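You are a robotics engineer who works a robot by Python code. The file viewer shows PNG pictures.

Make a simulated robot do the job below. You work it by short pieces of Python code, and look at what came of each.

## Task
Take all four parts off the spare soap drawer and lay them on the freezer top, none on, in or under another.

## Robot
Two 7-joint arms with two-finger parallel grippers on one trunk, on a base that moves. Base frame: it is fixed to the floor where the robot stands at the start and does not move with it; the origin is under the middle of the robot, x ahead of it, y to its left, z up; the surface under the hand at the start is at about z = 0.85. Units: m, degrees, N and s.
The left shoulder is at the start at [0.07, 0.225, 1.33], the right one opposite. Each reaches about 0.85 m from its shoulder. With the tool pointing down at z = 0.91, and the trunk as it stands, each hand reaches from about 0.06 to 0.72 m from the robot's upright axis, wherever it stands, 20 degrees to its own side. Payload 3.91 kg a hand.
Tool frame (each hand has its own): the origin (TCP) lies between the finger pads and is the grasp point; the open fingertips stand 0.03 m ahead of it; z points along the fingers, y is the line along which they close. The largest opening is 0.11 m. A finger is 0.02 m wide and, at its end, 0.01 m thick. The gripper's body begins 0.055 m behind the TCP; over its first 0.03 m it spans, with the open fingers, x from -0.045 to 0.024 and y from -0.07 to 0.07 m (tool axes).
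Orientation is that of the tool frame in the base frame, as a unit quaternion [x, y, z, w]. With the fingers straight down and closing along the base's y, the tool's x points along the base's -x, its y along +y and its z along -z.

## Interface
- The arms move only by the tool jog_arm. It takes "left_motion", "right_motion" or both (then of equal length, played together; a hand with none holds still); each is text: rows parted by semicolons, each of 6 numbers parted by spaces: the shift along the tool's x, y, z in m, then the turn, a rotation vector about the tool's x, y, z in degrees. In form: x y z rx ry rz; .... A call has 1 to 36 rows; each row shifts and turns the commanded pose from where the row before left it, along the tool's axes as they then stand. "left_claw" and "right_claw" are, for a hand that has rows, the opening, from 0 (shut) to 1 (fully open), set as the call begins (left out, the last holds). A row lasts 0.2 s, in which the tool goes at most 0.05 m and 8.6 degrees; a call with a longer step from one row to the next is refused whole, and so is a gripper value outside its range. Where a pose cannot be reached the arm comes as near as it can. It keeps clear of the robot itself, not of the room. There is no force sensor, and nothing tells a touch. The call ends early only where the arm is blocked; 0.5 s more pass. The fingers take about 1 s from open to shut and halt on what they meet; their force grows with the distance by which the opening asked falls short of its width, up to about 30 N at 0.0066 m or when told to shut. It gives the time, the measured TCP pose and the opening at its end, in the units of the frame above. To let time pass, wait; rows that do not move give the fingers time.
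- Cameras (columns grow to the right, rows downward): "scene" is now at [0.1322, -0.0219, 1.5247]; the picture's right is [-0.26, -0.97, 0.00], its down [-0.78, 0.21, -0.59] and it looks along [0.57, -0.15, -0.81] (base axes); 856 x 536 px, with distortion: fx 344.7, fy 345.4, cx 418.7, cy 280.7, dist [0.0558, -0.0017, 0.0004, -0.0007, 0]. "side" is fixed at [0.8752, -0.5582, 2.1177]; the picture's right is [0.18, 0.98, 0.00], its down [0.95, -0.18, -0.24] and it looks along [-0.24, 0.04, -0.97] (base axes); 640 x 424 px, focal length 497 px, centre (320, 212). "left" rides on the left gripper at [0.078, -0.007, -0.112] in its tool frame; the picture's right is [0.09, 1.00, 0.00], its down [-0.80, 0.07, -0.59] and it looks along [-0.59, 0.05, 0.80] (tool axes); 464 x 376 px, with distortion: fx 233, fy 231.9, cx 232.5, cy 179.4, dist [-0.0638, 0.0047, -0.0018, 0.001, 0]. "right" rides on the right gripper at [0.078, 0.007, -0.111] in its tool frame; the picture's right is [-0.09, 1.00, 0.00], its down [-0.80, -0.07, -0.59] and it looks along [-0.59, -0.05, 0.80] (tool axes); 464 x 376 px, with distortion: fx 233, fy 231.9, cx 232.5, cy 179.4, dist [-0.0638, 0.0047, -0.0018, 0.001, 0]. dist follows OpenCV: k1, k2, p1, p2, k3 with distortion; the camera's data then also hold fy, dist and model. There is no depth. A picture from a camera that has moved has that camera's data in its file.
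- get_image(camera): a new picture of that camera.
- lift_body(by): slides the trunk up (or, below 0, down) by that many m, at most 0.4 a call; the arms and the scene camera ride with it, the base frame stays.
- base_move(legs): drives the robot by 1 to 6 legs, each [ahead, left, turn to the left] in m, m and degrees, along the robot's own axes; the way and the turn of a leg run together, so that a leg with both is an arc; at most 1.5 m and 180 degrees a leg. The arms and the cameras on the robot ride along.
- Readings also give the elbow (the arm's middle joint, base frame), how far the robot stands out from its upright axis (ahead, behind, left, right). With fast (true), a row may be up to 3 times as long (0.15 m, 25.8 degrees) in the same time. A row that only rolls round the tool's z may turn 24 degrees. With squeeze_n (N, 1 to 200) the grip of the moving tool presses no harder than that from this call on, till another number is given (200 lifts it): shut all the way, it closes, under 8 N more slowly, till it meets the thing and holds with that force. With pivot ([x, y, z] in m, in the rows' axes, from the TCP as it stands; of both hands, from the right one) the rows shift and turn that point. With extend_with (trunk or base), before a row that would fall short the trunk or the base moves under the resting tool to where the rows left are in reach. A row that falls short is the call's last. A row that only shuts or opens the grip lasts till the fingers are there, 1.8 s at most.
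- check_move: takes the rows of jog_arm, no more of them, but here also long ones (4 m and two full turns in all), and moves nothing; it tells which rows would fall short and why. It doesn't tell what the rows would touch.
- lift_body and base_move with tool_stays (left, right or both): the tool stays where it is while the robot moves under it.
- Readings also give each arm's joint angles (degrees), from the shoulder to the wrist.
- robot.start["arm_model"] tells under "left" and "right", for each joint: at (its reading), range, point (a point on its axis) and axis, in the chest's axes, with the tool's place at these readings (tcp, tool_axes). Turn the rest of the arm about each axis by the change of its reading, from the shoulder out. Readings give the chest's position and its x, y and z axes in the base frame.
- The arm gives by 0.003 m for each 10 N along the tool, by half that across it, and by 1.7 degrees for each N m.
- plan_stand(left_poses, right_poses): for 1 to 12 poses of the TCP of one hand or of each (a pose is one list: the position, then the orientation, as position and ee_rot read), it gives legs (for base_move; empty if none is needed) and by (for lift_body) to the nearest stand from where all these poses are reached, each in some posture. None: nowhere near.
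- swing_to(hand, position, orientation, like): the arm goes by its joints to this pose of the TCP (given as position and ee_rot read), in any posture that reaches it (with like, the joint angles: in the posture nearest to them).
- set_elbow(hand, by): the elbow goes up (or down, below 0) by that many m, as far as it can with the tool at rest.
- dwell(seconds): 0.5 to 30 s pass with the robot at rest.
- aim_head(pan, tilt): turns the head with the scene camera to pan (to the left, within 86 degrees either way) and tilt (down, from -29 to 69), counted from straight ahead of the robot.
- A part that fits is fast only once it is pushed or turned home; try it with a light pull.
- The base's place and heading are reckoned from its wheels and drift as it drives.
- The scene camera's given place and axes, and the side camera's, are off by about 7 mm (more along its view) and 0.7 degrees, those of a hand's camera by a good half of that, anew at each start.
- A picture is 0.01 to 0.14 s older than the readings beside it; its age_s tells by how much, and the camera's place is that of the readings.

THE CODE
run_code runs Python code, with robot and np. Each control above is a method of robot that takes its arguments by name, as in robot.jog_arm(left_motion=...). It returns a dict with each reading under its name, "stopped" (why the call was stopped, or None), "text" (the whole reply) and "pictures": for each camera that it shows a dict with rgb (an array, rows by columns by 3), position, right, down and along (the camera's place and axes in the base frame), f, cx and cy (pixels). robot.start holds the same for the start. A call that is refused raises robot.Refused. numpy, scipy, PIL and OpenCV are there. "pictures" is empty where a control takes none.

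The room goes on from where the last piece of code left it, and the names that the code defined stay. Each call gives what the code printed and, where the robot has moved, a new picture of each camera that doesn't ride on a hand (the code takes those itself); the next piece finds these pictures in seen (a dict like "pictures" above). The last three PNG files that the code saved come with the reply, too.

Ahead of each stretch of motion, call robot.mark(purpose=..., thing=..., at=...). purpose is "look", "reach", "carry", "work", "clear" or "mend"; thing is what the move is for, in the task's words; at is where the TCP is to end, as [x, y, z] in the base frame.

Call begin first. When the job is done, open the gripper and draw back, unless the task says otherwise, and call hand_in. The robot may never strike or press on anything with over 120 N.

Request:
begin()

```text
The code runs in /workdir/runs/start0.
time: 0.0
left_position: [0.5638, 0.1039, 1.1984]
left_ee_rot: [0.0, 1.0, 0.002, 0.0]
left_width: 0.1101
left_joint angles: [120.0, 15.5, -114.7, 73.2, -83.7, 31.9, 143.1]
left_elbow: [0.3317, 0.2873, 1.4687]
right_position: [0.4849, -0.3791, 1.1971]
right_ee_rot: [0.0, 1.0, 0.001, -0.001]
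right_width: 0.11
right_joint angles: [-25.3, 139.7, 16.7, 98.4, -63.4, 40.2, 127.2]
right_elbow: [0.1878, -0.4144, 1.5313]
trunk travel left (down, up): [-0.825, 0.115]
robot x, y, heading: [-0.0013, -0.0005, -0.2]
stands out: [0.615, 0.265, 0.365, 0.494]
chest position: [0.0068, -0.0023, 1.3286]
chest axes: [[1.0, 0.0, -0.0044], [0.0, 1.0, 0.0012], [0.0044, -0.0012, 1.0]]
head pan, tilt: [-14.9, 53.8]
at 0 s; pictures: scene, side
```

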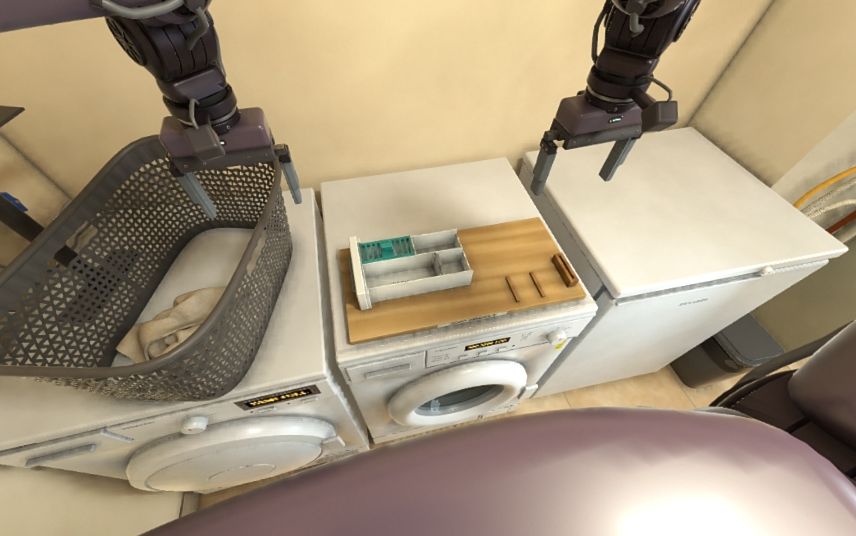

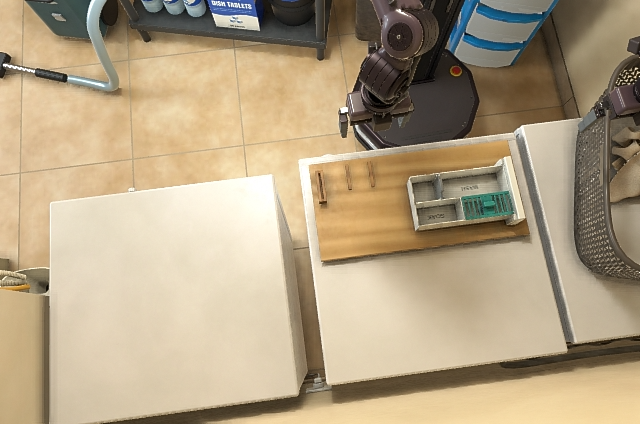

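```python
from PIL import Image
import cv2
print(robot.start.keys())
for k,v in robot.start.items():
    if k not in('pictures','text'): print(k,v)
P=robot.start['pictures']
def crop(p,box,s,name):
    im=Image.fromarray(p['rgb'] if isinstance(p,dict) else p).crop(box)
    im=im.resize((int(im.width*s),int(im.height*s)),Image.LANCZOS); im.save(name)
for k,p in P.items(): print(k,{a:b for a,b in p.items() if a!='rgb'})
crop(P['scene'],(325,200,605,360),5,'a.png')
crop(P['side'],(295,130,545,280),5,'b.png')
l=robot.get_image(camera='left')['pictures']['left']; r=robot.get_image(camera='right')['pictures']['right']
Image.fromarray(np.hstack([l['rgb'],r['rgb']])).resize((1856,752),Image.LANCZOS).save('c.png')
```

```text
dict_keys(['stopped', 'text', 'time', 'left_position', 'left_ee_rot', 'left_width', 'left_joint angles', 'left_elbow', 'right_position', 'right_ee_rot', 'right_width', 'right_joint angles', 'right_elbow', 'trunk travel left (down, up)', 'robot x, y, heading', 'stands out', 'chest position', 'chest axes', 'head pan, tilt', 'pictures', 'arm_model'])
stopped None
time 0.0
left_position [0.5638, 0.1039, 1.1984]
left_ee_rot [0.0, 1.0, 0.002, 0.0]
left_width 0.1101
left_joint angles [120.0, 15.5, -114.7, 73.2, -83.7, 31.9, 143.1]
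left_elbow [0.3317, 0.2873, 1.4687]
right_position [0.4849, -0.3791, 1.1971]
right_ee_rot [0.0, 1.0, 0.001, -0.001]
right_width 0.11
right_joint angles [-25.3, 139.7, 16.7, 98.4, -63.4, 40.2, 127.2]
right_elbow [0.1878, -0.4144, 1.5313]
trunk travel left (down, up) [-0.825, 0.115]
robot x, y, heading [-0.0013, -0.0005, -0.2]
stands out [0.615, 0.265, 0.365, 0.494]
chest position [0.0068, -0.0023, 1.3286]
chest axes [[1.0, 0.0, -0.0044], [0.0, 1.0, 0.0012], [0.0044, -0.0012, 1.0]]
head pan, tilt [-14.9, 53.8]
arm_model {'left': {'at': [120.04, 15.52, -114.72, 73.19, -83.7, 31.92, 143.13], 'range': [[-66.0, 170.0], [-23.0, 147.0], [-147.0, 147.0], [2.0, 144.0], [-84.0, 84.0], [-115.0, 115.0], [-172.0, 172.0]], 'point': [[0.0641, 0.1565, 0.0003], [0.0641, 0.2265, 0.0002], [0.139, 0.2507, 0.0439], [0.3221, 0.2895, 0.1412], [0.519, 0.0829, 0.1271], [0.5512, 0.1066, 0.0637], [0.5517, 0.1065, 0.0087]], 'axis': [[0.0, -1.0, 0.0012], [-0.5045, 0.001, 0.8634], [-0.832, -0.2681, -0.4858], [0.3616, 0.402, -0.8412], [-0.6747, -0.5099, -0.5337], [-0.5998, 0.8001, -0.0061], [-0.0084, 0.0013, 1.0]], 'slides': [False, False, False, False, False, False, False], 'tcp': [0.5528, 0.1063, -0.1263], 'tool_axes': [[-1.0, 0.0002, -0.0084], [0.0002, 1.0, -0.0013], [0.0084, -0.0013, -1.0]]}, 'right': {'at': [-25.29, 139.66, 16.66, 98.4, -63.37, 40.2, 127.23], 'range': [[-66.0, 170.0], [-23.0, 147.0], [-147.0, 147.0], [2.0, 144.0], [-84.0, 84.0], [-115.0, 115.0], [-172.0, 172.0]], 'point': [[0.0641, -0.1535, 0.0007], [0.0641, -0.2235, 0.0007], [0.0931, -0.2817, 0.063], [0.1798, -0.4131, 0.2034], [0.4424, -0.3368, 0.1206], [0.4721, -0.3753, 0.0636], [0.4725, -0.3754, 0.0086]], 'axis': [[0.0, -1.0, 0.0012], [-0.906, 0.0005, 0.4233], [0.3226, -0.6465, 0.6913], [0.0027, 0.731, 0.6824], [0.4574, -0.6077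, 0.6492], [0.7961, 0.6051, 0.0055], [0.0074, -0.0006, -1.0]], 'slides': [False, False, False, False, False, False, False], 'tcp': [0.4735, -0.3755, -0.1264], 'tool_axes': [[-1.0, 0.0, -0.0074], [0.0, 1.0, -0.0006], [0.0074, -0.0006, -1.0]]}}
scene {'position': array([ 0.1322, -0.0219,  1.5247]), 'right': array([-0.2576, -0.9663,  0.    ]), 'down': array([-0.7828,  0.2087, -0.5863]), 'along': array([ 0.5665, -0.151 , -0.8101]), 'f': 344.7, 'cx': 418.7, 'cy': 280.7, 'fy': 345.4, 'dist': array([ 0.0558, -0.0017,  0.0004, -0.0007,  0.    ]), 'model': 'radial', 'age_s': 0.03}
right {'position': array([ 0.4056, -0.3718,  1.3088]), 'right': array([ 8.89e-02,  9.96e-01, -5.00e-04]), 'down': array([ 0.8026, -0.0713,  0.5924]), 'along': array([ 0.59  , -0.053 , -0.8057]), 'f': 233.0, 'cx': 232.5, 'cy': 179.4, 'fy': 231.9, 'dist': array([-0.0638,  0.0047, -0.0018,  0.001 ,  0.    ]), 'model': 'radial', 'age_s': 0.031}
left {'position': array([0.4861, 0.0991, 1.3103]), 'right': array([-8.820e-02,  9.961e-01, -2.000e-04]), 'down': array([0.8014, 0.071 , 0.5939]), 'along': array([ 0.5916,  0.0523, -0.8046]), 'f': 233.0, 'cx': 232.5, 'cy': 179.4, 'fy': 231.9, 'dist': array([-0.0638,  0.0047, -0.0018,  0.001 ,  0.    ]), 'model': 'radial', 'age_s': 0.039}
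side {'position': array([ 0.8752, -0.5582,  2.1177]), 'right': array([0.181 , 0.9835, 0.    ]), 'down': array([ 0.9544, -0.1756, -0.2413]), 'along': array([-0.2373,  0.0437, -0.9705]), 'f': 496.7, 'cx': 320.0, 'cy': 212.0, 'age_s': 0.029}
at 0 s; pictures: a.png, b.png, c.png
```

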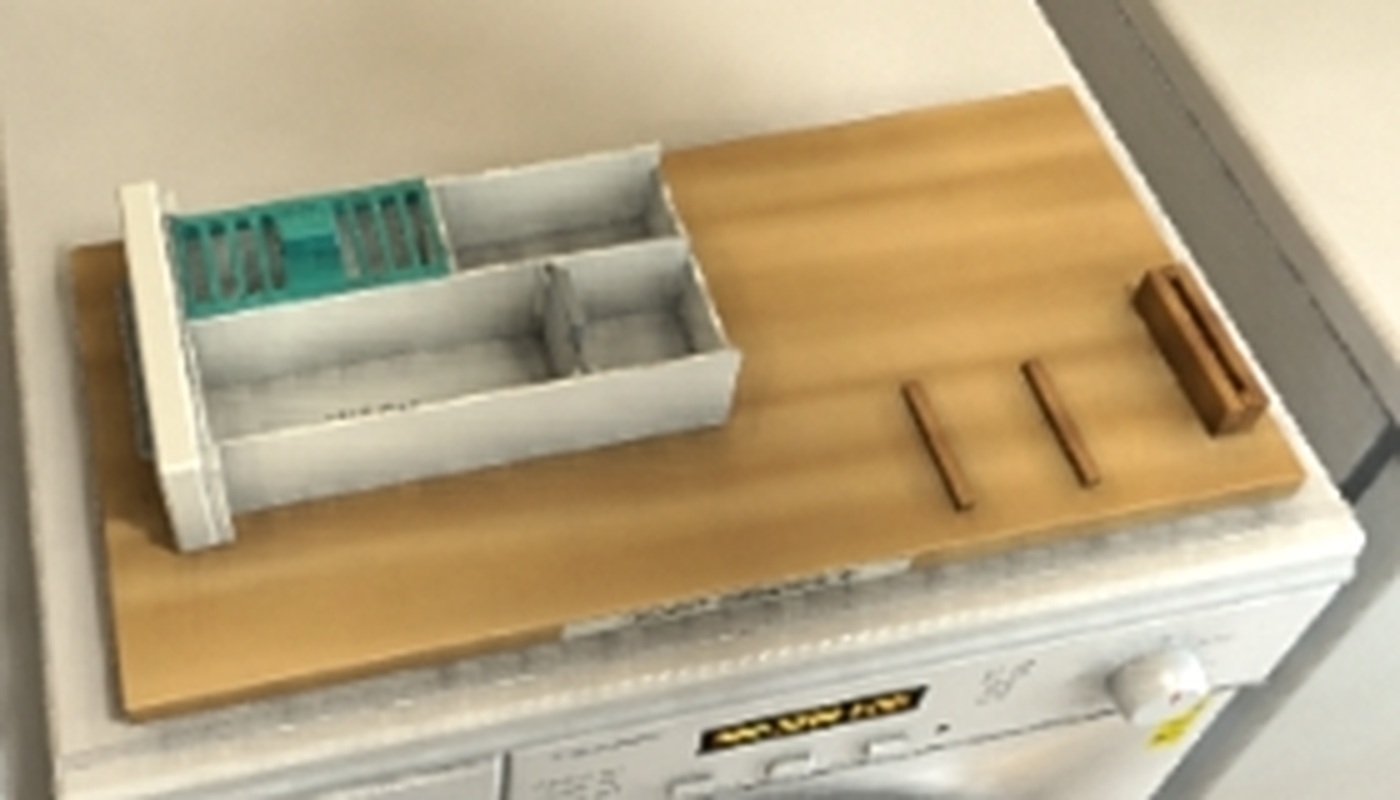

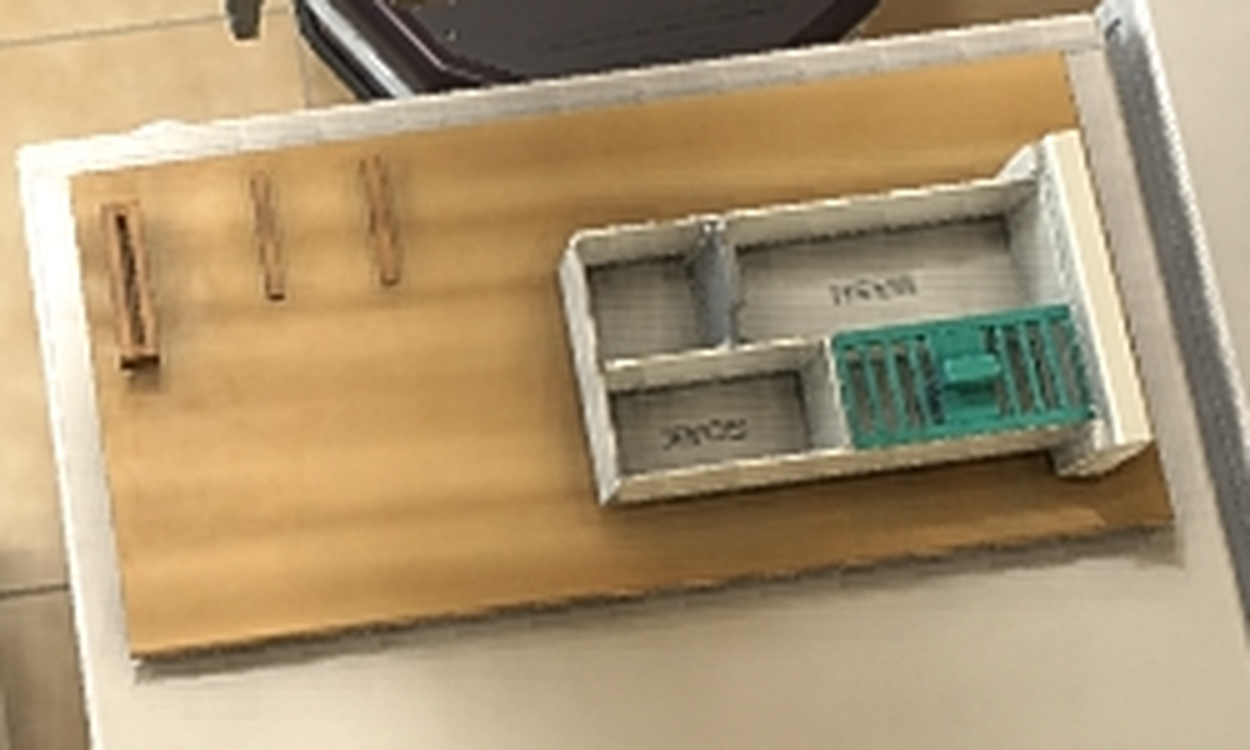

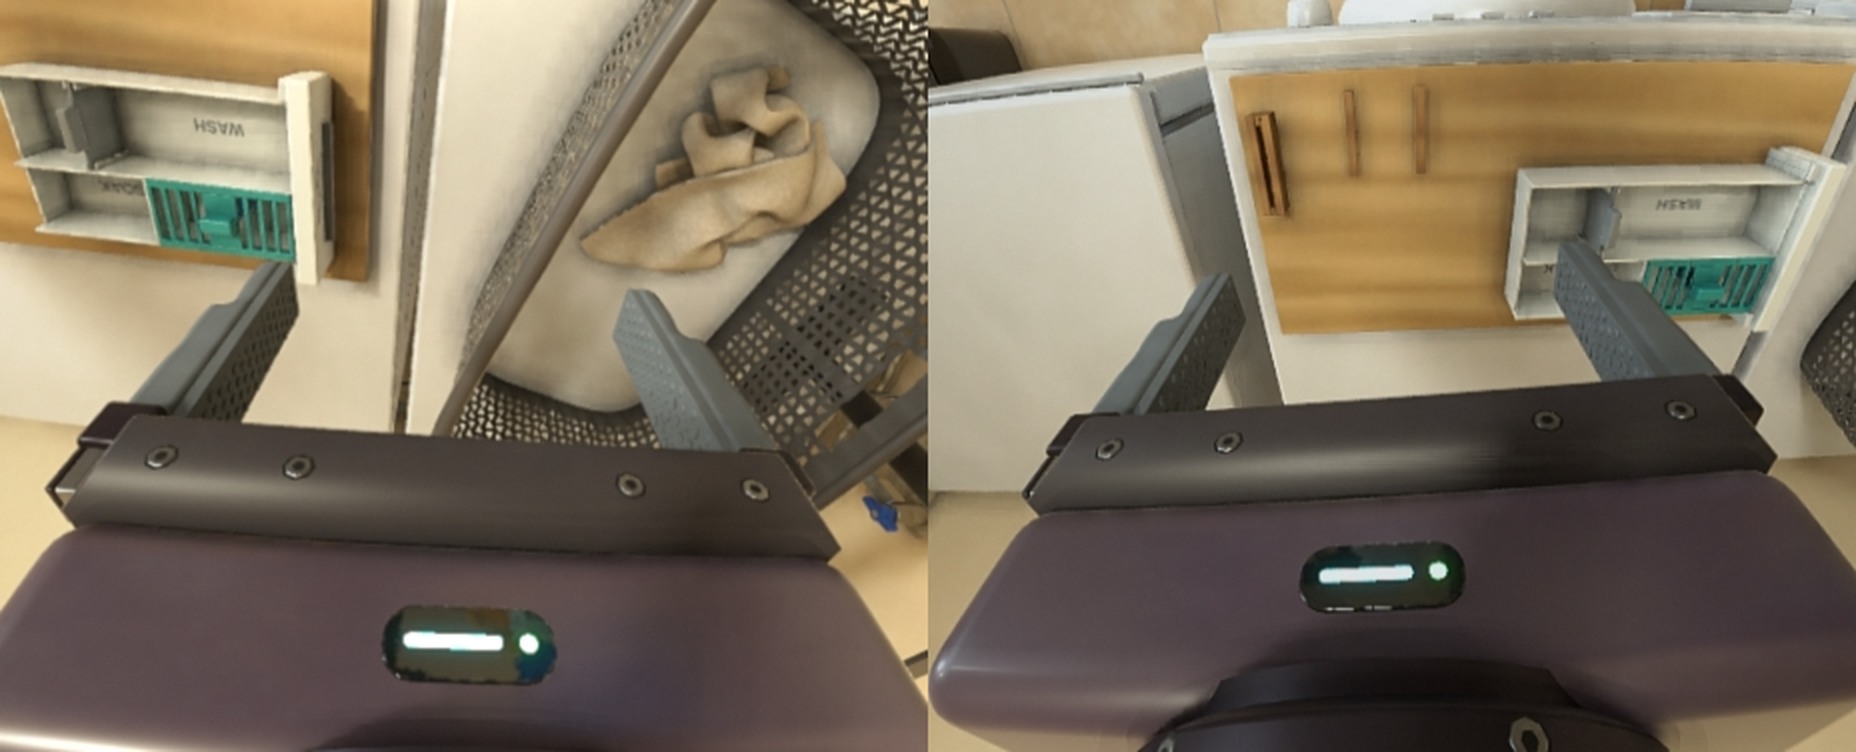

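```python
crop(l,(0,20,190,155),8,'a.png')
crop(r,(280,60,464,180),8,'b.png')
crop(P['side'],(400,148,535,238),10,'c.png')
```

```text
at 0 s; pictures: a.png, b.png, c.png
```

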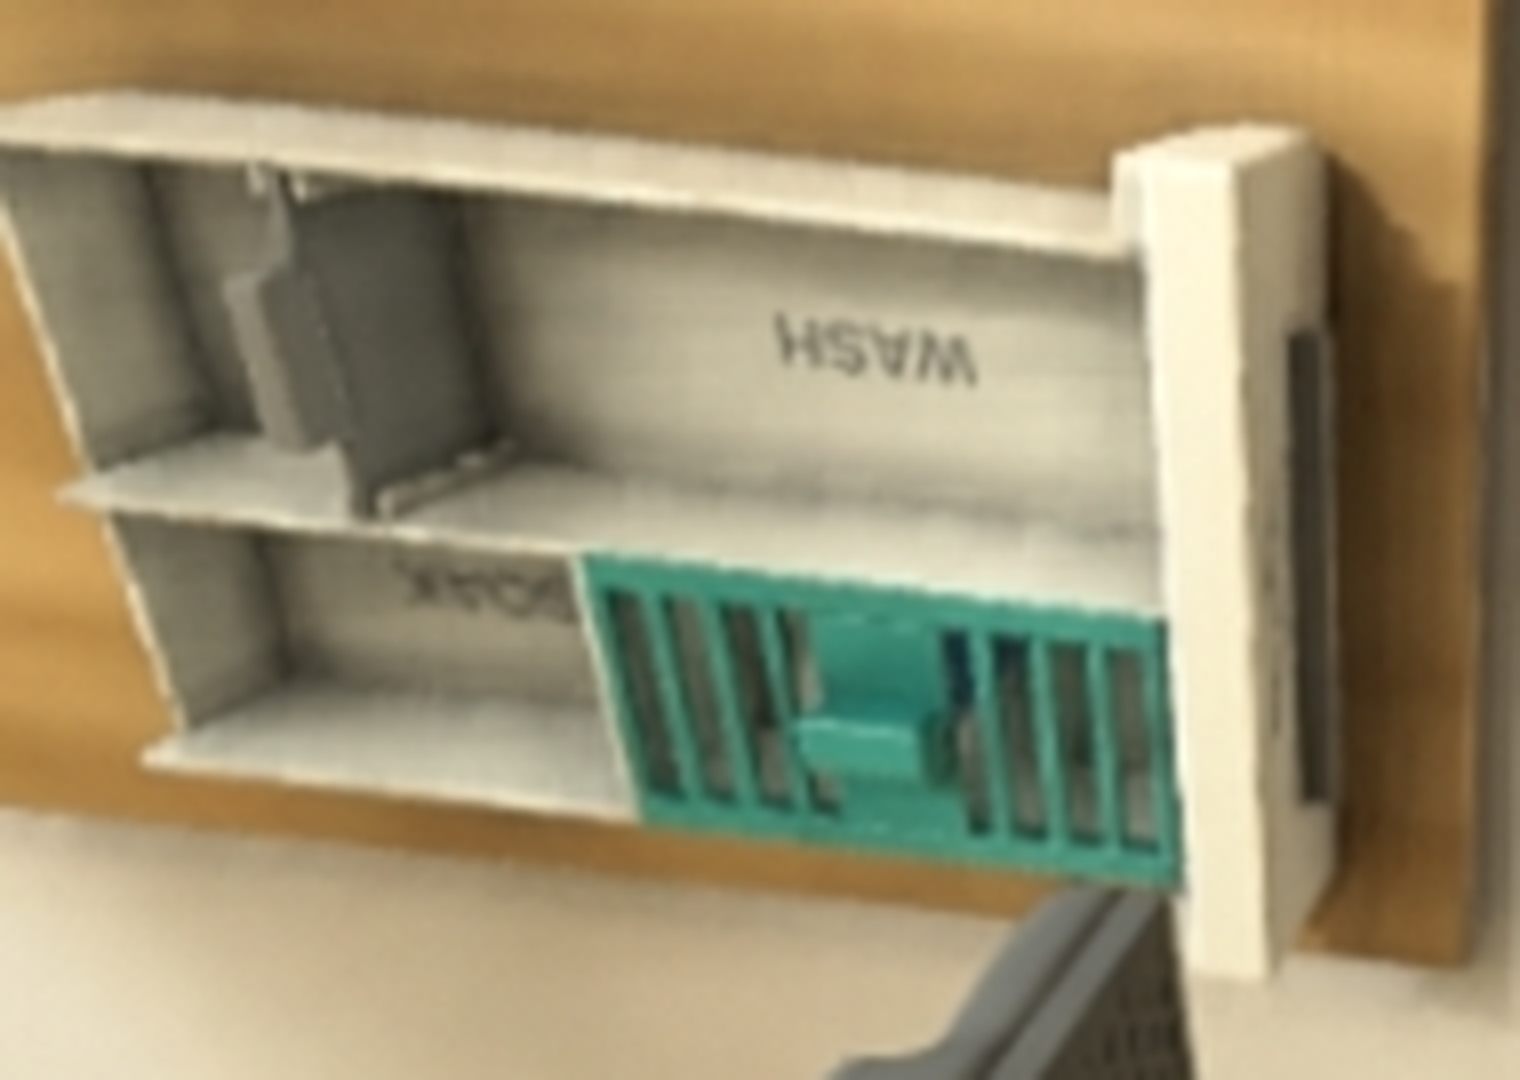

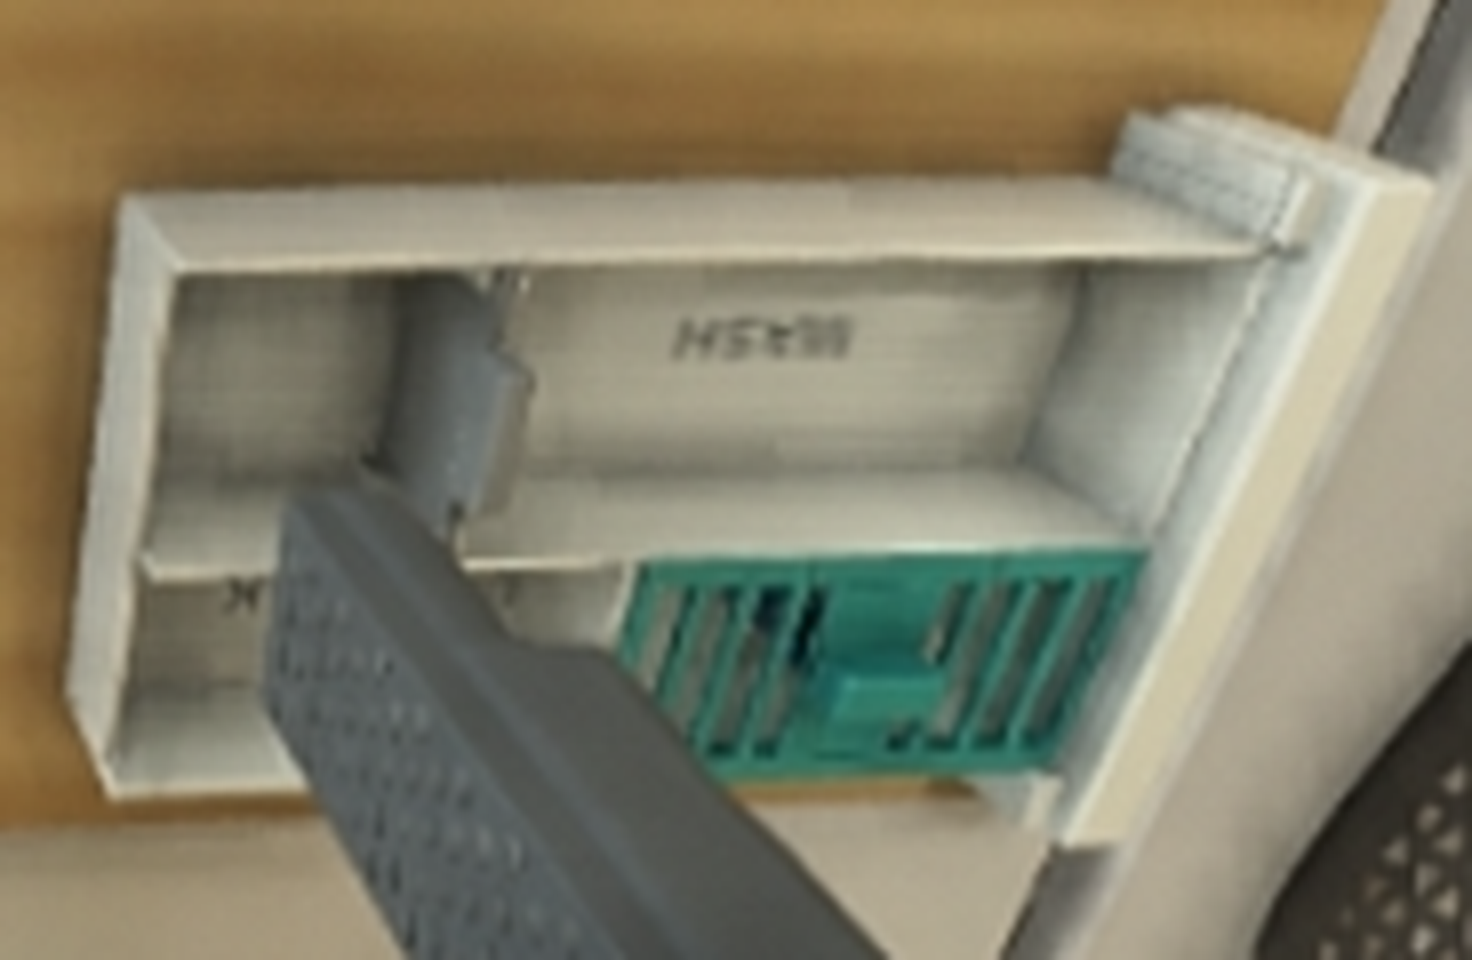

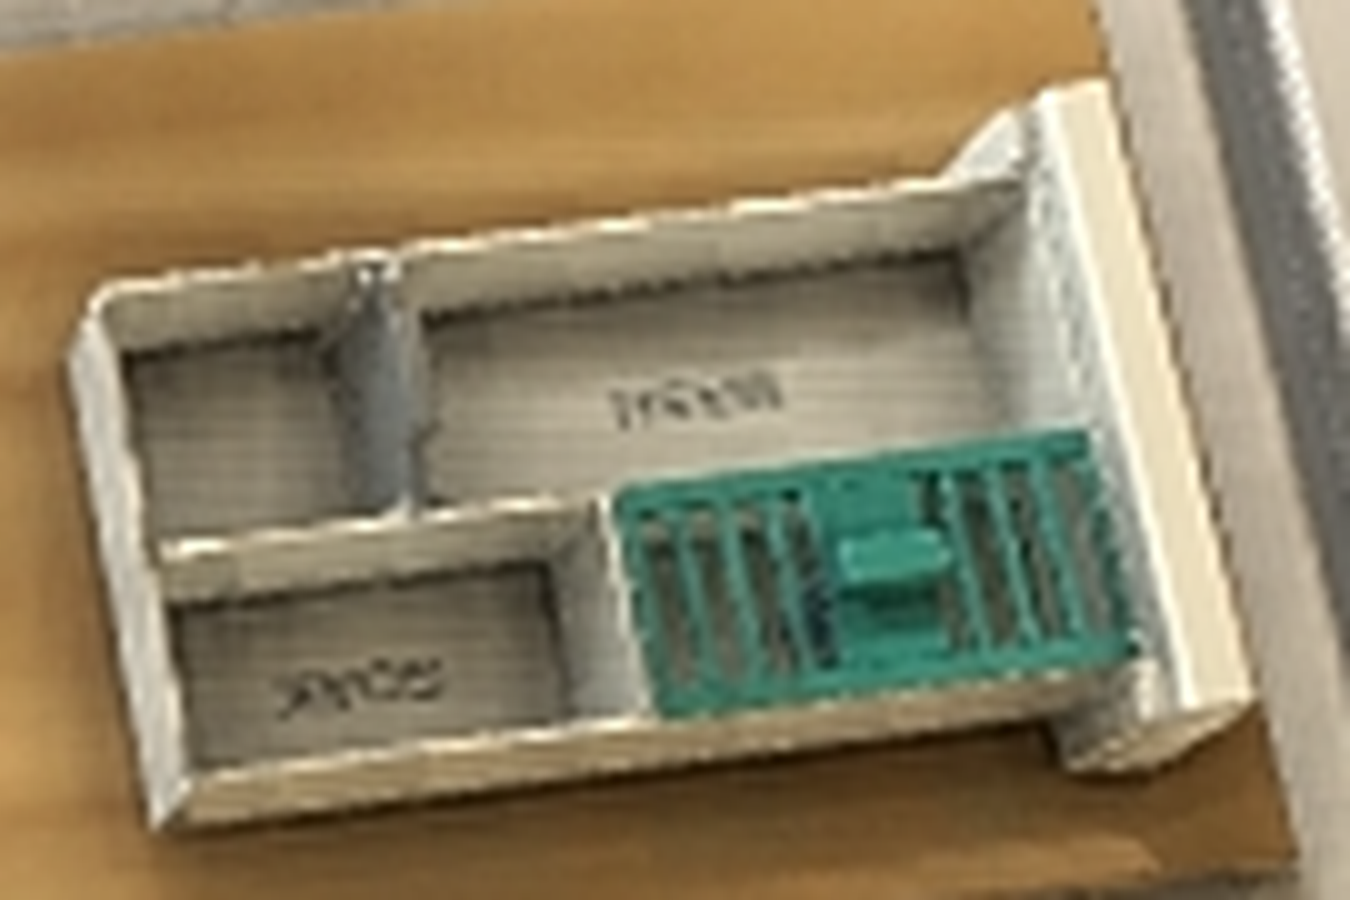

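```python
from scipy.spatial.transform import Rotation as R
from scipy.optimize import least_squares
def Kd(p):
    K=np.array([[p['f'],0,p['cx']],[0,p.get('fy',p['f']),p['cy']],[0,0,1.]]); d=np.array(p.get('dist',np.zeros(5)),float); return K,d
def Rc(p):
    M=np.array([p['right'],p['down'],p['along']],float); u,s,vt=np.linalg.svd(M); return u@vt
def ray(p,uv):
    K,d=Kd(p); n=cv2.undistortPointsIter(np.array([[uv]],float),K,d,None,None,(3,50,1e-9))[0,0]
    v=Rc(p).T@np.array([n[0],n[1],1]); return np.array(p['position'],float),v/np.linalg.norm(v)
def proj(p,X):
    K,d=Kd(p); X=np.atleast_2d(np.array(X,float)); c=(X-p['position'])@Rc(p).T
    return cv2.projectPoints(c,np.zeros(3),np.zeros(3),K,d)[0][:,0]
def onz(p,uv,z):
    o,v=ray(p,uv); return o+v*(z-o[2])/v[2]
def tri(obs):
    A=np.zeros((3,3));b=np.zeros(3)
    for p,uv in obs:
        o,v=ray(p,uv); M=np.eye(3)-np.outer(v,v); A+=M;b+=M@o
    X=np.linalg.solve(A,b)
    return X,[np.round(proj(p,X)[0]-uv,1) for p,uv in obs]
L0,R0,S0,D0=l,r,P['scene'],P['side']
cl=lambda x,y:(L0,np.array([x/8,20+y/8])-.5)
cr=lambda x,y:(R0,np.array([280+x/8,60+y/8])-.5)
cd=lambda x,y:(D0,np.array([400+x/10,148+y/10])-.5)
cs=lambda x,y:(S0,np.array([325+x/5,200+y/5])-.5)
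F={'gtab':[cl(860,748),cr(886,697),cd(895,556),cs(310,222)],
'g_corner_near_back':[cl(582,553),cr(640,562),cd(615,488),cs(450,272)],
'g_corner_far_back':[cl(642,825),cd(662,720),cs(425,178)],
'g_corner_near_front':[cr(1148,548),cd(1090,428),cs(188,320)],
'back_near_top':[cr(178,270),cd(105,295),cs(740,352)],
'back_far_top':[cl(145,765),cr(112,797),cd(160,828),cs(658,147)],
'back_mid_top':[cl(60,495),cr(150,578),cd(165,550),cs(690,240)],
'panel_near_out':[cl(1232,165),cr(1432,187),cd(1105,80),cs(160,468)],
'panel_near_in':[cl(1142,158),cr(1378,185),cd(1050,92),cs(195,462)],
'panel_far_out':[cl(1275,978),cr(1120,842),cd(1255,700),cs(120,188)],
'panel_far_in':[cl(1195,972),cr(1062,845),cd(1192,710),cs(155,183)],
'divtab_near':[cl(235,280),cr(520,378),cd(415,320)],
'divtab_far':[cl(280,448),cr(490,510),cd(428,440)],
'back_near_bot':[cr(125,197),cs(728,423)],
}
np.set_printoptions(precision=4,suppress=True,linewidth=160)
for k,o in F.items():
    X,e=tri(o); print(k,X,e)
    oo=[x for x in o if x[0] is L0 or x[0] is R0]
    if len(oo)==2: print('    hands',*tri(oo))
```

```text
gtab [ 0.64   -0.0933  0.942 ] [array([1.9, 0.8]), array([3.3, 6.3]), array([ 0.2, -0.3]), array([4.5, 5. ])]
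    hands [ 0.6361 -0.0979  0.9352] [array([ 0.4, -3.1]), array([-0.4,  2.8])]
g_corner_near_back [ 0.6079 -0.1511  0.9274] [array([2., 1.]), array([3.9, 6.1]), array([ 0.4, -0.1]), array([5.2, 4.8])]
    hands [ 0.6038 -0.157   0.9204] [array([ 0.2, -2.9]), array([-0.4,  2.6])]
g_corner_far_back [ 0.6686 -0.1518  0.9352] [array([1.6, 3.1]), array([ 2.5, -0.7]), array([3.8, 1.9])]
g_corner_near_front [ 0.6144 -0.0289  0.9239] [array([2.8, 5.8]), array([0.6, 0.2]), array([3.3, 5.1])]
back_near_top [ 0.5357 -0.2623  0.9229] [array([3.7, 6.9]), array([1. , 0.2]), array([5. , 4.7])]
back_far_top [ 0.6666 -0.273   0.9184] [array([4.9, 1.9]), array([0. , 5.9]), array([ 2.9, -2. ]), array([6.2, 3.9])]
    hands [ 0.6564 -0.2748  0.9219] [array([ 0.4, -2.8]), array([-0.2,  2.6])]
back_mid_top [ 0.6023 -0.2636  0.9255] [array([2.7, 1.2]), array([3.5, 5.4]), array([ 0.7, -0.4]), array([5.4, 3.7])]
    hands [ 0.5977 -0.2698  0.9212] [array([ 0.1, -2.5]), array([-0.3,  2.2])]
panel_near_out [ 0.5289 -0.0076  0.9384] [array([1.1, 1.9]), array([4.2, 6.4]), array([ 0.2, -0.2]), array([4.7, 5.6])]
    hands [ 0.5243 -0.011   0.929 ] [array([ 0.3, -2.4]), array([-0.9,  2. ])]
panel_near_in [ 0.5284 -0.0221  0.9394] [array([1.8, 1.8]), array([3.3, 6.9]), array([ 0.2, -0.7]), array([4.8, 5.1])]
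    hands [ 0.5232 -0.0261  0.9321] [array([ 0.3, -3. ]), array([-1. ,  2.5])]
panel_far_out [ 0.6904 -0.0134  0.9348] [array([1.6, 0.5]), array([2.8, 5.2]), array([ 0.2, -0. ]), array([3.9, 4.6])]
    hands [ 0.6876 -0.0168  0.9283] [array([ 0.5, -2.7]), array([-0.3,  2.4])]
panel_far_in [ 0.6895 -0.03    0.9357] [array([2.2, 0.4]), array([2.6, 5.3]), array([ 0.1, -0.3]), array([4.1, 4.2])]
    hands [ 0.686  -0.0342  0.9306] [array([ 0.5, -2.9]), array([-0.3,  2.6])]
divtab_near [ 0.5539 -0.1978  0.9361] [array([ 3. , -0.9]), array([0.8, 3.9]), array([-2.2, -1.5])]
    hands [ 0.551  -0.2009  0.937 ] [array([ 0. , -2.9]), array([-0.5,  2.5])]
divtab_far [ 0.5842 -0.2003  0.9352] [array([ 3.1, -1.3]), array([-0.3,  4.2]), array([-1.7, -1.8])]
    hands [ 0.5806 -0.2022  0.9376] [array([ 0.1, -3.3]), array([-0.5,  2.9])]
back_near_bot [ 0.534  -0.2612  0.8729] [array([4. , 6.5]), array([4.3, 4.3])]
at 0 s; pictures: none, as the robot has not moved
```

```python
def T(res,h): return np.array(res[h+'_position'],float),R.from_quat(res[h+'_ee_rot'])
def overlay(p,box,s,pts,name=None,lines=None):
    im=Image.fromarray(p['rgb']).crop(box); im=im.resize((int(im.width*s),int(im.height*s)),Image.BICUBIC); a=np.array(im)
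    f=lambda uv:tuple(np.round((np.array(uv)+.5-box[:2])*s).astype(int).tolist())
    if pts is not None and len(pts):
        for uv in proj(p,pts): cv2.circle(a,f(uv),3,(255,0,0),-1)
    for ln in (lines or []):
        ln=np.array(ln,float); q=np.vstack([np.linspace(ln[i],ln[i+1],8) for i in range(len(ln)-1)])
        uv=proj(p,q)
        for i in range(len(uv)-1): cv2.line(a,f(uv[i]),f(uv[i+1]),(255,0,0),1,cv2.LINE_AA)
    if name: Image.fromarray(a).save(name)
    return a
def tips(res,h):
    p,q=T(res,h); w=res[h+'_width']/2
    return [p+q.apply([[x,s*y,0.03] for x,y in[(-.01,w),(.01,w),(.01,w+.01),(-.01,w+.01),(-.01,w)]]) for s in(-1,1)]
st=robot.start
a=overlay(S0,(160,130,320,230),7,None,lines=tips(st,'left')); b=overlay(S0,(500,115,660,215),7,None,lines=tips(st,'right'))
Image.fromarray(np.vstack([a,b])).save('a.png')
a=overlay(L0,(90,110,390,230),5,None,lines=tips(st,'left')); b=overlay(R0,(90,110,390,230),5,None,lines=tips(st,'right'))
Image.fromarray(np.vstack([a,b])).save('b.png')
a=overlay(S0,(425,300,525,345),12,None); b=overlay(D0,(325,90,425,150),12,None,lines=tips(st,'right'))
Image.fromarray(np.vstack([a,b])).save('c.png')
```

```text
at 0 s; pictures: a.png, b.png, c.png
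```

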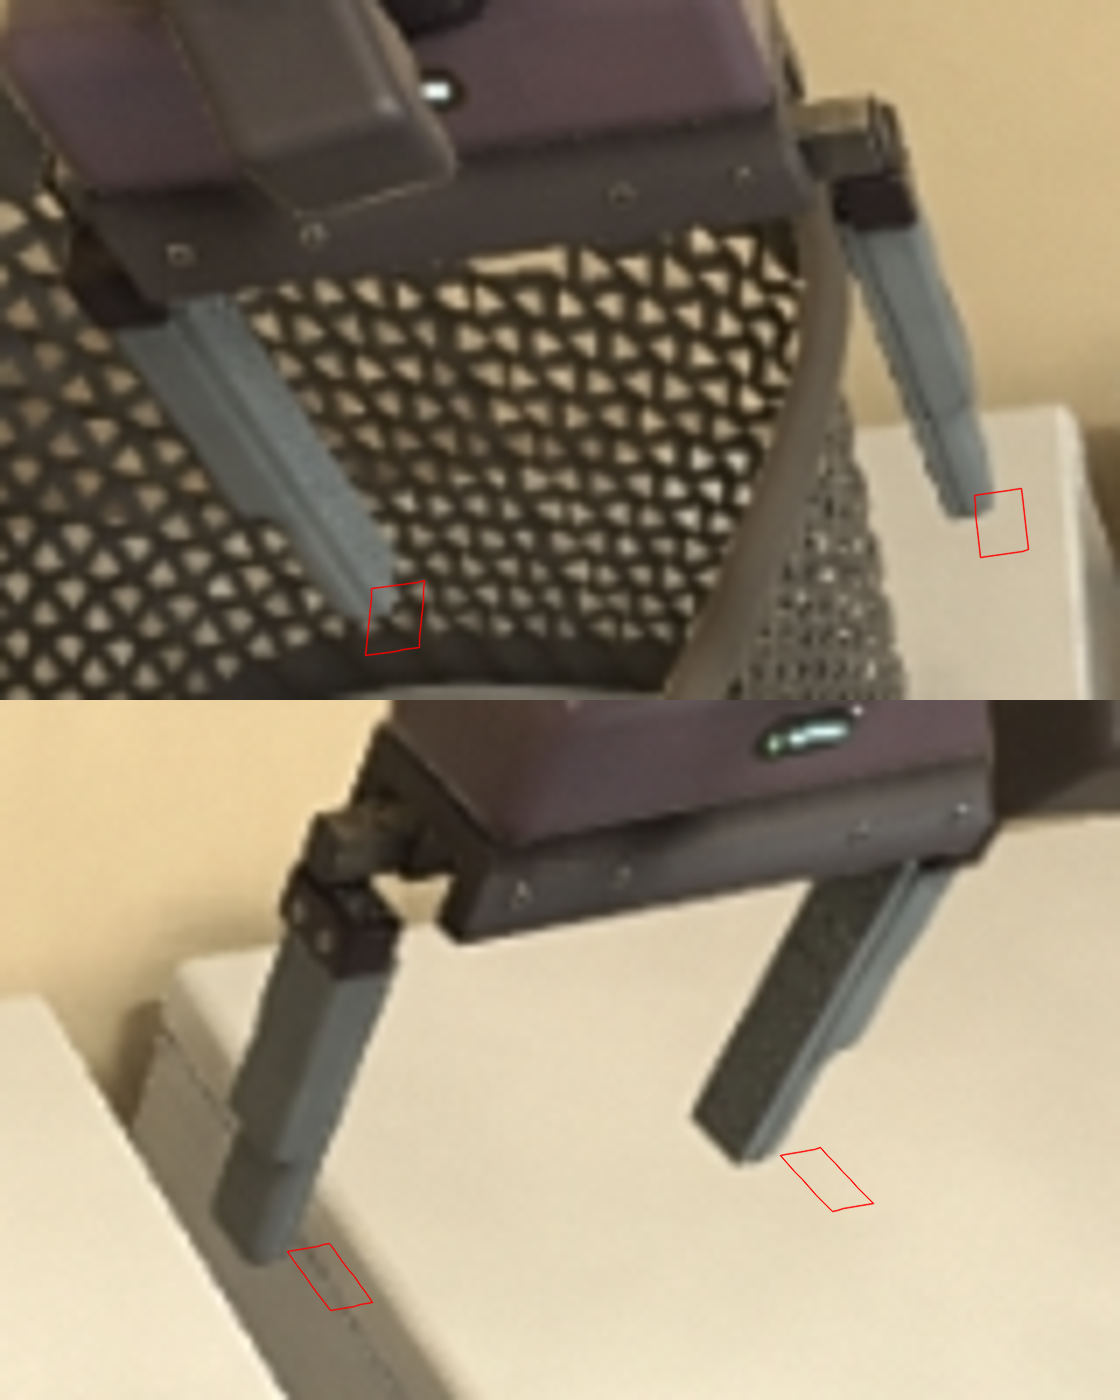

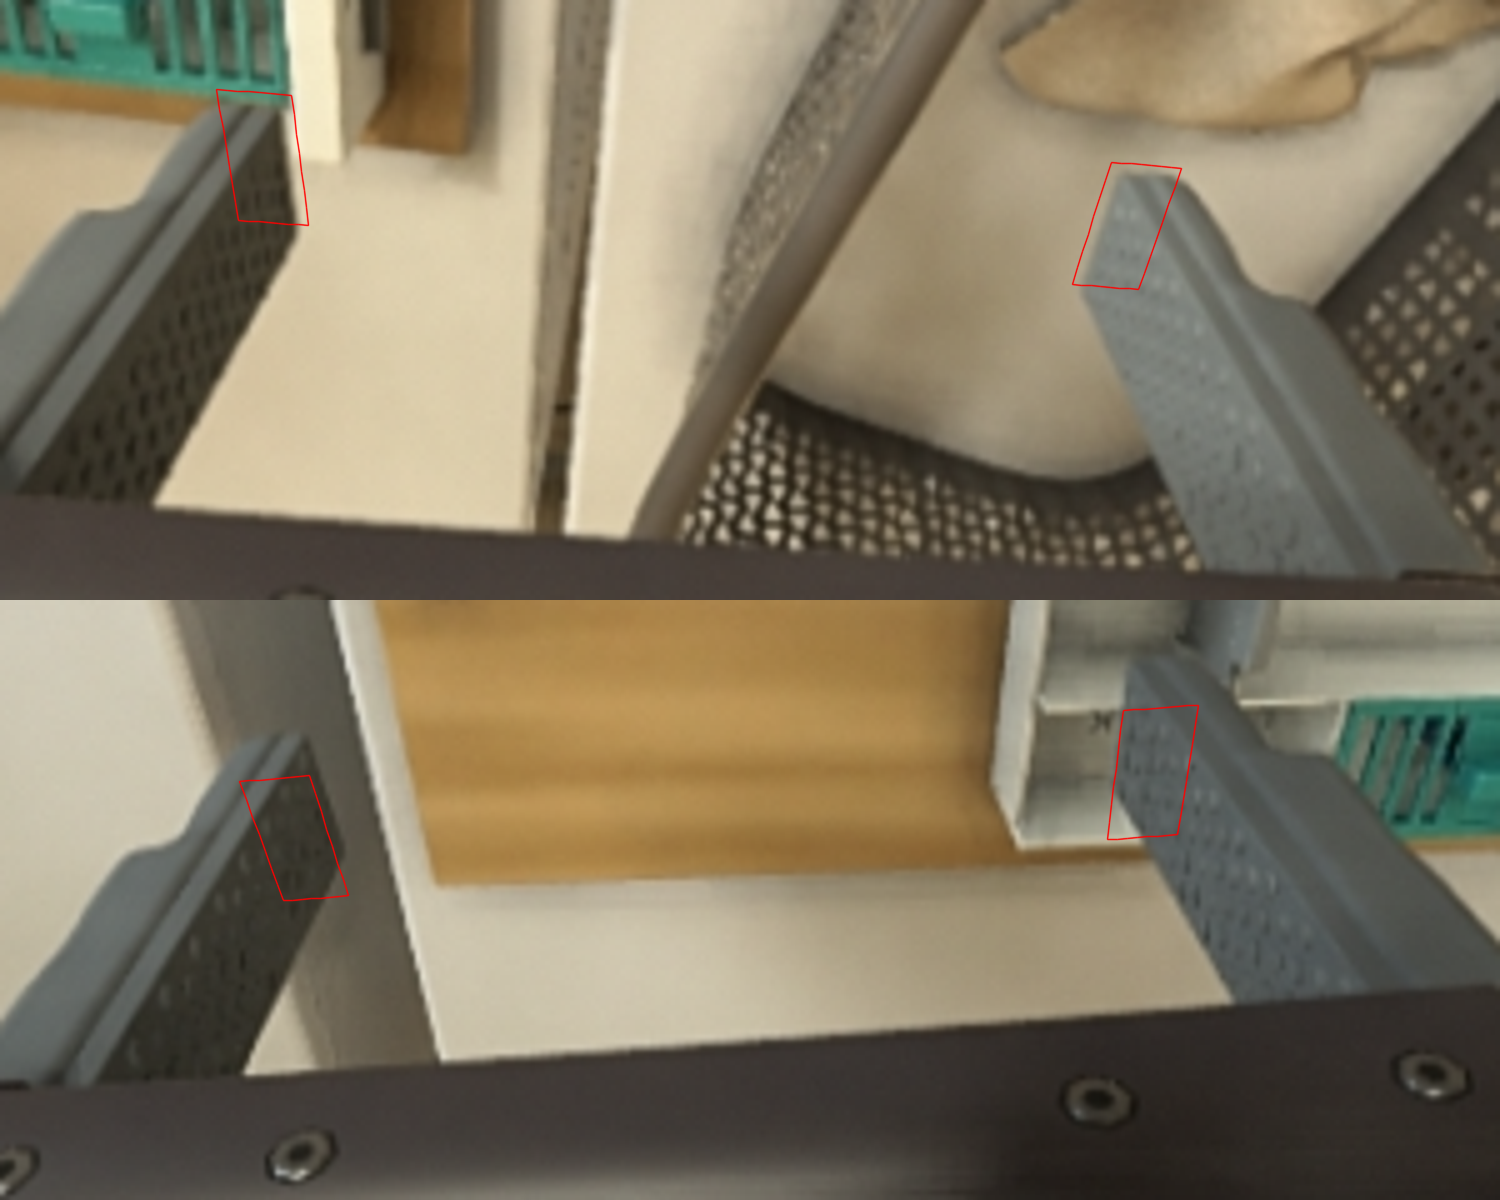

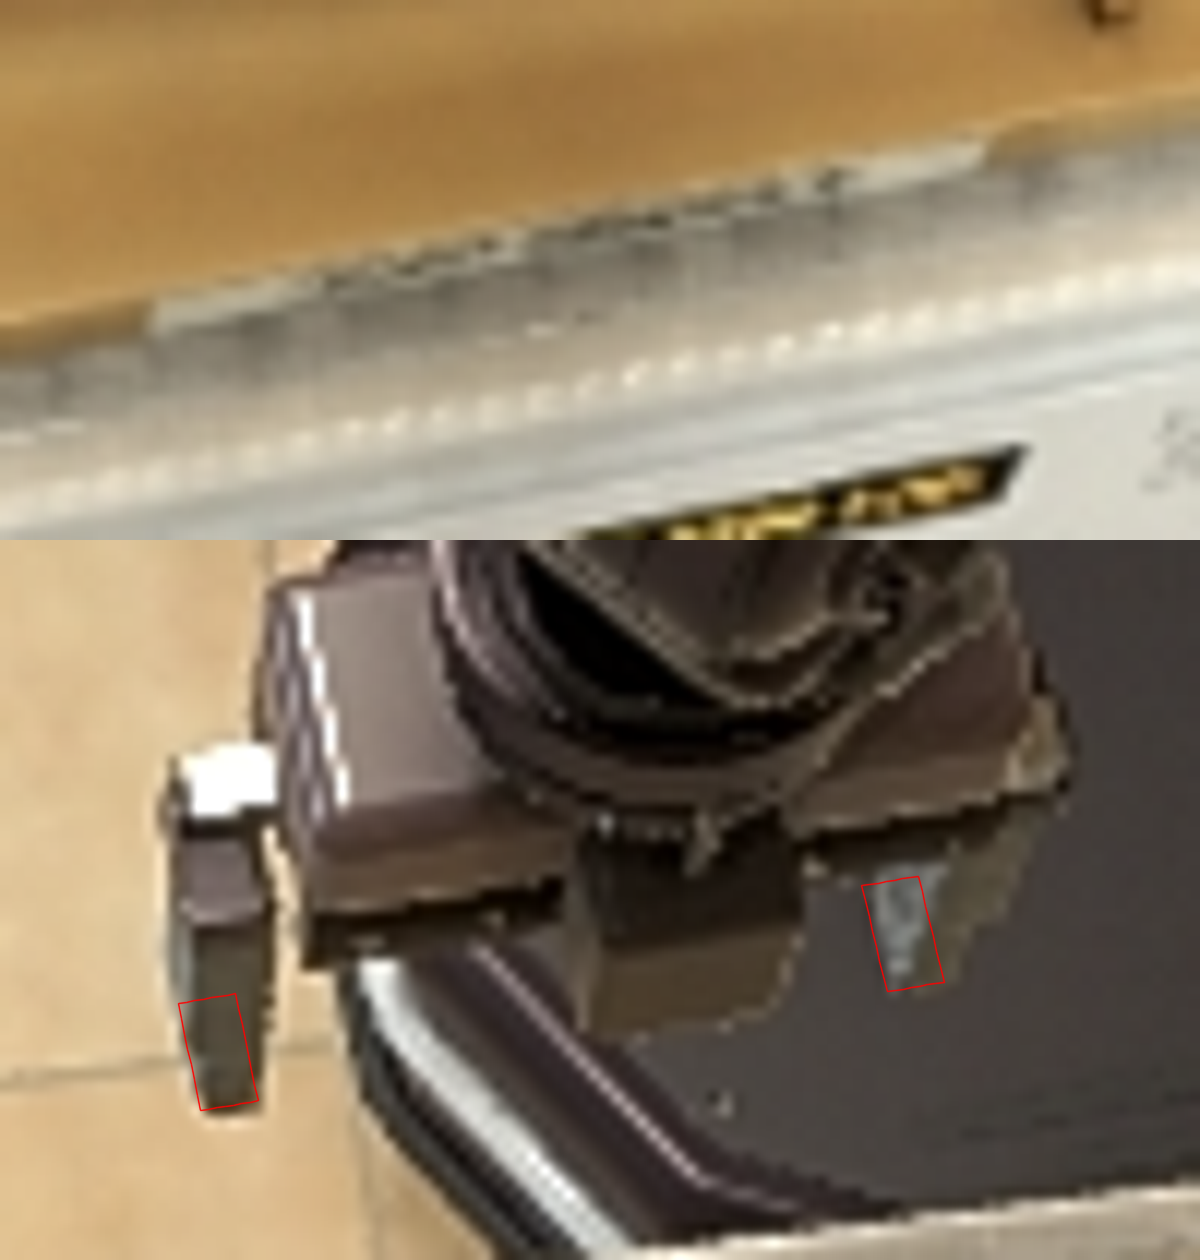

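```python
# bundle adjustment framework
def reg(p,name,res):
    p['name']=name; p['res']={k:res[k] for k in('left_position','left_ee_rot','right_position','right_ee_rot','left_width','right_width')}; return p
reg(L0,'left',st);reg(R0,'right',st);reg(S0,'scene',st);reg(D0,'side',st)
CAL={k:np.zeros(6) for k in('left','right','scene','side')}
def cor(p,cal=None):
    c=(cal or CAL)[p['name']]; M=Rc(p); q=dict(p)
    q['position']=np.array(p['position'])+M.T@c[:3]
    M2=R.from_rotvec(c[3:]).as_matrix()@M
    q['right'],q['down'],q['along']=M2; return q
def px(p,x0,y0,s): return lambda x,y:(p,np.array([x0+x/s,y0+y/s])-.5)
W=dict(F)   # world points
TP=[]       # (hand, tool point or name, (pic,uv), sigma)
a=px(L0,90,110,5); b=px(R0,90,110,5); c=px(S0,160,130,7); d=px(S0,500,115,7); e=px(D0,325,90,12)
w=.055;xx=.0095
TP+=[('left',[xx,-w,.03],a(278,103),1),('left',[-xx,-w,.03],a(298,230),1),('left',[xx,w,.03],a(1120,178),1),('left',[-xx,w,.03],a(1080,288),1)]
TP+=[('right',[xx,-w,.03],b(303,137),1),('right',[-xx,-w,.03],b(343,260),1),('right',[xx,w,.03],b(1130,60),1),('right',[-xx,w,.03],b(1118,195),1)]
TP+=[('left',[xx,w,.03],c(380,620),1),('left',[-xx,w,.03],c(398,560),1),('left',[xx,-w,.03],c(950,517),1)]
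TP+=[('right',[xx,-w,.03],d(738,463),.7),('right',[-xx,-w,.03],d(692,415),.7),('right',[xx,w,.03],d(284,562),1)]
TP+=[('right',[-xx,-w,.03],e(260,568),.7),('right',[-xx,w,.03],e(892,445),.7)]
a=px(L0,0,0,2); b=px(R0,0,0,2)
for i,(u,v,s1,s2) in enumerate(zip([(161,456),(298,466),(630,485),(756,490)],[(177,449),(299,442),(619,420),(753,410)],[(744,175),(622,192),(313,236),(178,253)],[(960,110),(862,130),(623,175),(521,193)])):
    n='s%d'%i; TP+=[('left',n,a(*u),.7),('right',n,b(*v),.7),('left',n,c(*s1),.5),('right',n,d(*s2),.5)]
# large-scale shared points
f=px(S0,325,200,5); g=px(D0,295,130,5); hL=px(L0,0,0,2); hR=px(R0,0,0,2)
W['board_near_right']=[f(1303,470),g(72,175),hR(1230-928,76)]
W['board_far_right']=[f(1068,87),g(132,658),hR(1283-928,333)]
W['board_far_left']=[f(72,247),g(1172,518),hL(366,281)]
W['board_near_left']=[f(125,708),g(1062,52)]
def BA(verbose=True):
    names=list(CAL); wn=list(W); sn=sorted({t[1] for t in TP if isinstance(t[1],str)})
    X0=[tri([(cor(p),uv) for p,uv in W[k]])[0] for k in wn]
    x0=np.concatenate([np.concatenate([CAL[n] for n in names]),np.ravel(X0),np.ravel([[.024,y,-.065] for y in(-.05,-.03,.03,.05)])])
    def un(x):
        cal={n:x[6*i:6*i+6] for i,n in enumerate(names)}; X=x[24:24+3*len(wn)].reshape(-1,3); S=x[24+3*len(wn):].reshape(-1,3); return cal,dict(zip(wn,X)),dict(zip(sn,S))
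    def fn(x):
        cal,X,S=un(x); r=[]; cache={}
        def C(p):
            if id(p) not in cache: cache[id(p)]=cor(p,cal)
            return cache[id(p)]
        for k in wn:
            for p,uv in W[k]: r+=list((proj(C(p),X[k])[0]-uv)/.7)
        for h,pt,(p,uv),s in TP:
            o,q=T(p['res'],h); r+=list((proj(C(p),o+q.apply(S[pt] if isinstance(pt,str) else pt))[0]-uv)/s)
        for n in names:
            k=.55 if n in('left','right') else 1
            r+=list(cal[n][:3]/(np.array([.007,.007,.01])*k))+list(cal[n][3:]/(np.radians(.7)*k))
        return np.array(r)
    so=least_squares(fn,x0,loss='soft_l1',x_scale=.001,max_nfev=40)
    cal,X,S=un(so.x); CAL.update(cal)
    if verbose:
        print('rms',np.sqrt(np.mean(so.fun**2)))
        for n in names: print(n,cal[n][:3],np.degrees(cal[n][3:]))
        for k in wn: print(k,X[k],np.round([np.linalg.norm(proj(cor(p),X[k])[0]-uv) for p,uv in W[k]],1))
        print(S)
    return X
X=BA()
```

```text
rms 0.7085885834743141
left [-0.0009 -0.0024  0.0036] [ 0.2636 -0.2231 -0.2426]
right [-0.0011  0.0061  0.0018] [ 0.077  -0.3027 -0.4382]
scene [ 0.0035  0.0072 -0.0127] [ 0.5191 -0.6969 -0.5671]
side [-0.0005  0.0012  0.0018] [-0.1753  0.067  -0.3614]
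gtab [ 0.6401 -0.0953  0.9375] [0.3 0.4 0.4 0.7]
g_corner_near_back [ 0.6079 -0.1533  0.9217] [0.2 0.6 0.8 0.4]
g_corner_far_back [ 0.667  -0.1565  0.9233] [0.3 0.4 0.2]
g_corner_near_front [ 0.613  -0.0323  0.9228] [0.1 0.2 0.2]
back_near_top [ 0.5325 -0.2658  0.9192] [0.3 0.3 0.3]
back_far_top [ 0.6634 -0.2756  0.9159] [0.6 2.1 3.4 0.8]
back_mid_top [ 0.6018 -0.2668  0.9192] [0.2 0.6 0.8 0.8]
panel_near_out [ 0.5288 -0.0079  0.9334] [0.5 0.4 0.3 0.7]
panel_near_in [ 0.5279 -0.0226  0.9353] [0.2 0.2 0.5 0.4]
panel_far_out [ 0.6907 -0.0155  0.9318] [0.4 0.1 0.3 0.4]
panel_far_in [ 0.6896 -0.0322  0.9329] [0.2 0.1 0.1 0.4]
divtab_near [ 0.556  -0.1971  0.9361] [0.3 0.2 1.1]
divtab_far [ 0.5858 -0.199   0.9364] [0.3 0.6 1.2]
back_near_bot [ 0.5305 -0.2656  0.8674] [0.4 0.5]
board_near_right [ 0.4324 -0.508   0.8686] [0.8 0.4 0.8]
board_far_right [ 0.6916 -0.5245  0.8612] [0.2 0.1 0.3]
board_far_left [0.7209 0.0144 0.8631] [0.7 0.2 0.5]
board_near_left [0.463  0.0288 0.8641] [0. 0.]
{'s0': array([ 0.0224, -0.0458, -0.0628]), 's1': array([ 0.0221, -0.0253, -0.0625]), 's2': array([ 0.0221,  0.025 , -0.0626]), 's3': array([ 0.0219,  0.0459, -0.0625])}
at 0 s; pictures: none, as the robot has not moved
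```

```python
crop(S0,(500,110,856,330),4,'a.png'); crop(D0,(30,100,500,424),3,'b.png')
S,D,Lc,Rr=cor(S0),cor(D0),cor(L0),cor(R0)
for n,o in {'fz_near_left':[(S,(617,294)),(D,(272,175)),(Rr,((1137-928)/2,43))],'fz_near_right':[(S,(848,248)),(D,(50,202))],'fz_far_left':[(S,(526,153)),(D,(299,395))],
 'w_near_right':[(S,(597,306)),(D,(299,160)),(Rr,((1204-928)/2,20))],'w_far_right':[(S,(507,157)),(D,(328,384))],'w_far_left':[(S,(320,182)),(D,(566,348))],'w_near_left':[(S,(337,356)),(D,(515,134))]}.items():
    print(n,*tri([(p,np.array(u,float)) for p,u in o]))
for uv in [(352,125),(362,147),(465,138),(479,100),(475,80)]: print('base',uv,onz(D,uv,0.2),onz(D,uv,0.1))
for uv in [(575,230),(578,150),(583,262),(610,275),(590,110)]: print('basket',uv,onz(D,uv,1.1),onz(D,uv,0.9))
print(tri([(S,np.array([289,230.])),(Lc,np.array([300,60.]))]))
```

```text
fz_near_left [ 0.4312 -0.6093  0.828 ] [array([0.5, 0.2]), array([0.6, 0.3]), array([-0.4, -0. ])]
fz_near_right [ 0.3989 -1.2027  0.8418] [array([0.4, 0. ]), array([0.2, 0.2])]
fz_far_left [ 0.9981 -0.6404  0.8343] [array([-0.9, -0.2]), array([-1.1, -0.6])]
w_near_right [ 0.4062 -0.5305  0.8456] [array([-0.1,  0.6]), array([ 0.1, -0.5]), array([-0.3,  1.6])]
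w_far_right [ 0.986  -0.5659  0.8421] [array([-0.8, -0.2]), array([-1. , -0.5])]
w_far_left [1.0142 0.0292 0.8469] [array([0.5, 0.2]), array([0.6, 0.1])]
w_near_left [0.4451 0.0613 0.8488] [array([-0.6, -0.1]), array([-0.5, -0. ])]
base (352, 125) [ 0.0591 -0.2732  0.2   ] [ 0.0165 -0.2583  0.1   ]
base (362, 147) [ 0.1624 -0.2526  0.2   ] [ 0.1252 -0.2366  0.1   ]
base (465, 138) [0.2035 0.1732 0.2   ] [0.1684 0.2114 0.1   ]
base (479, 100) [0.0483 0.2751 0.2   ] [0.0051 0.3187 0.1   ]
base (475, 80) [-0.045   0.2829  0.2   ] [-0.0931  0.3269  0.1   ]
basket (575, 230) [0.7617 0.0018 1.1   ] [0.7393 0.1122 0.9   ]
basket (578, 150) [0.5925 0.0632 1.1   ] [0.5368 0.1857 0.9   ]
basket (583, 262) [ 0.8292 -0.0029  1.1   ] [0.82   0.1065 0.9   ]
basket (610, 275) [0.8651 0.0428 1.1   ] [0.863  0.1612 0.9   ]
basket (590, 110) [0.5069 0.1188 1.1   ] [0.4342 0.2522 0.9   ]
(array([0.4996, 0.095 , 1.1815]), [array([-29.4,  -1.5]), array([-78. , -16.3])])
at 0 s; pictures: a.png, b.png
```

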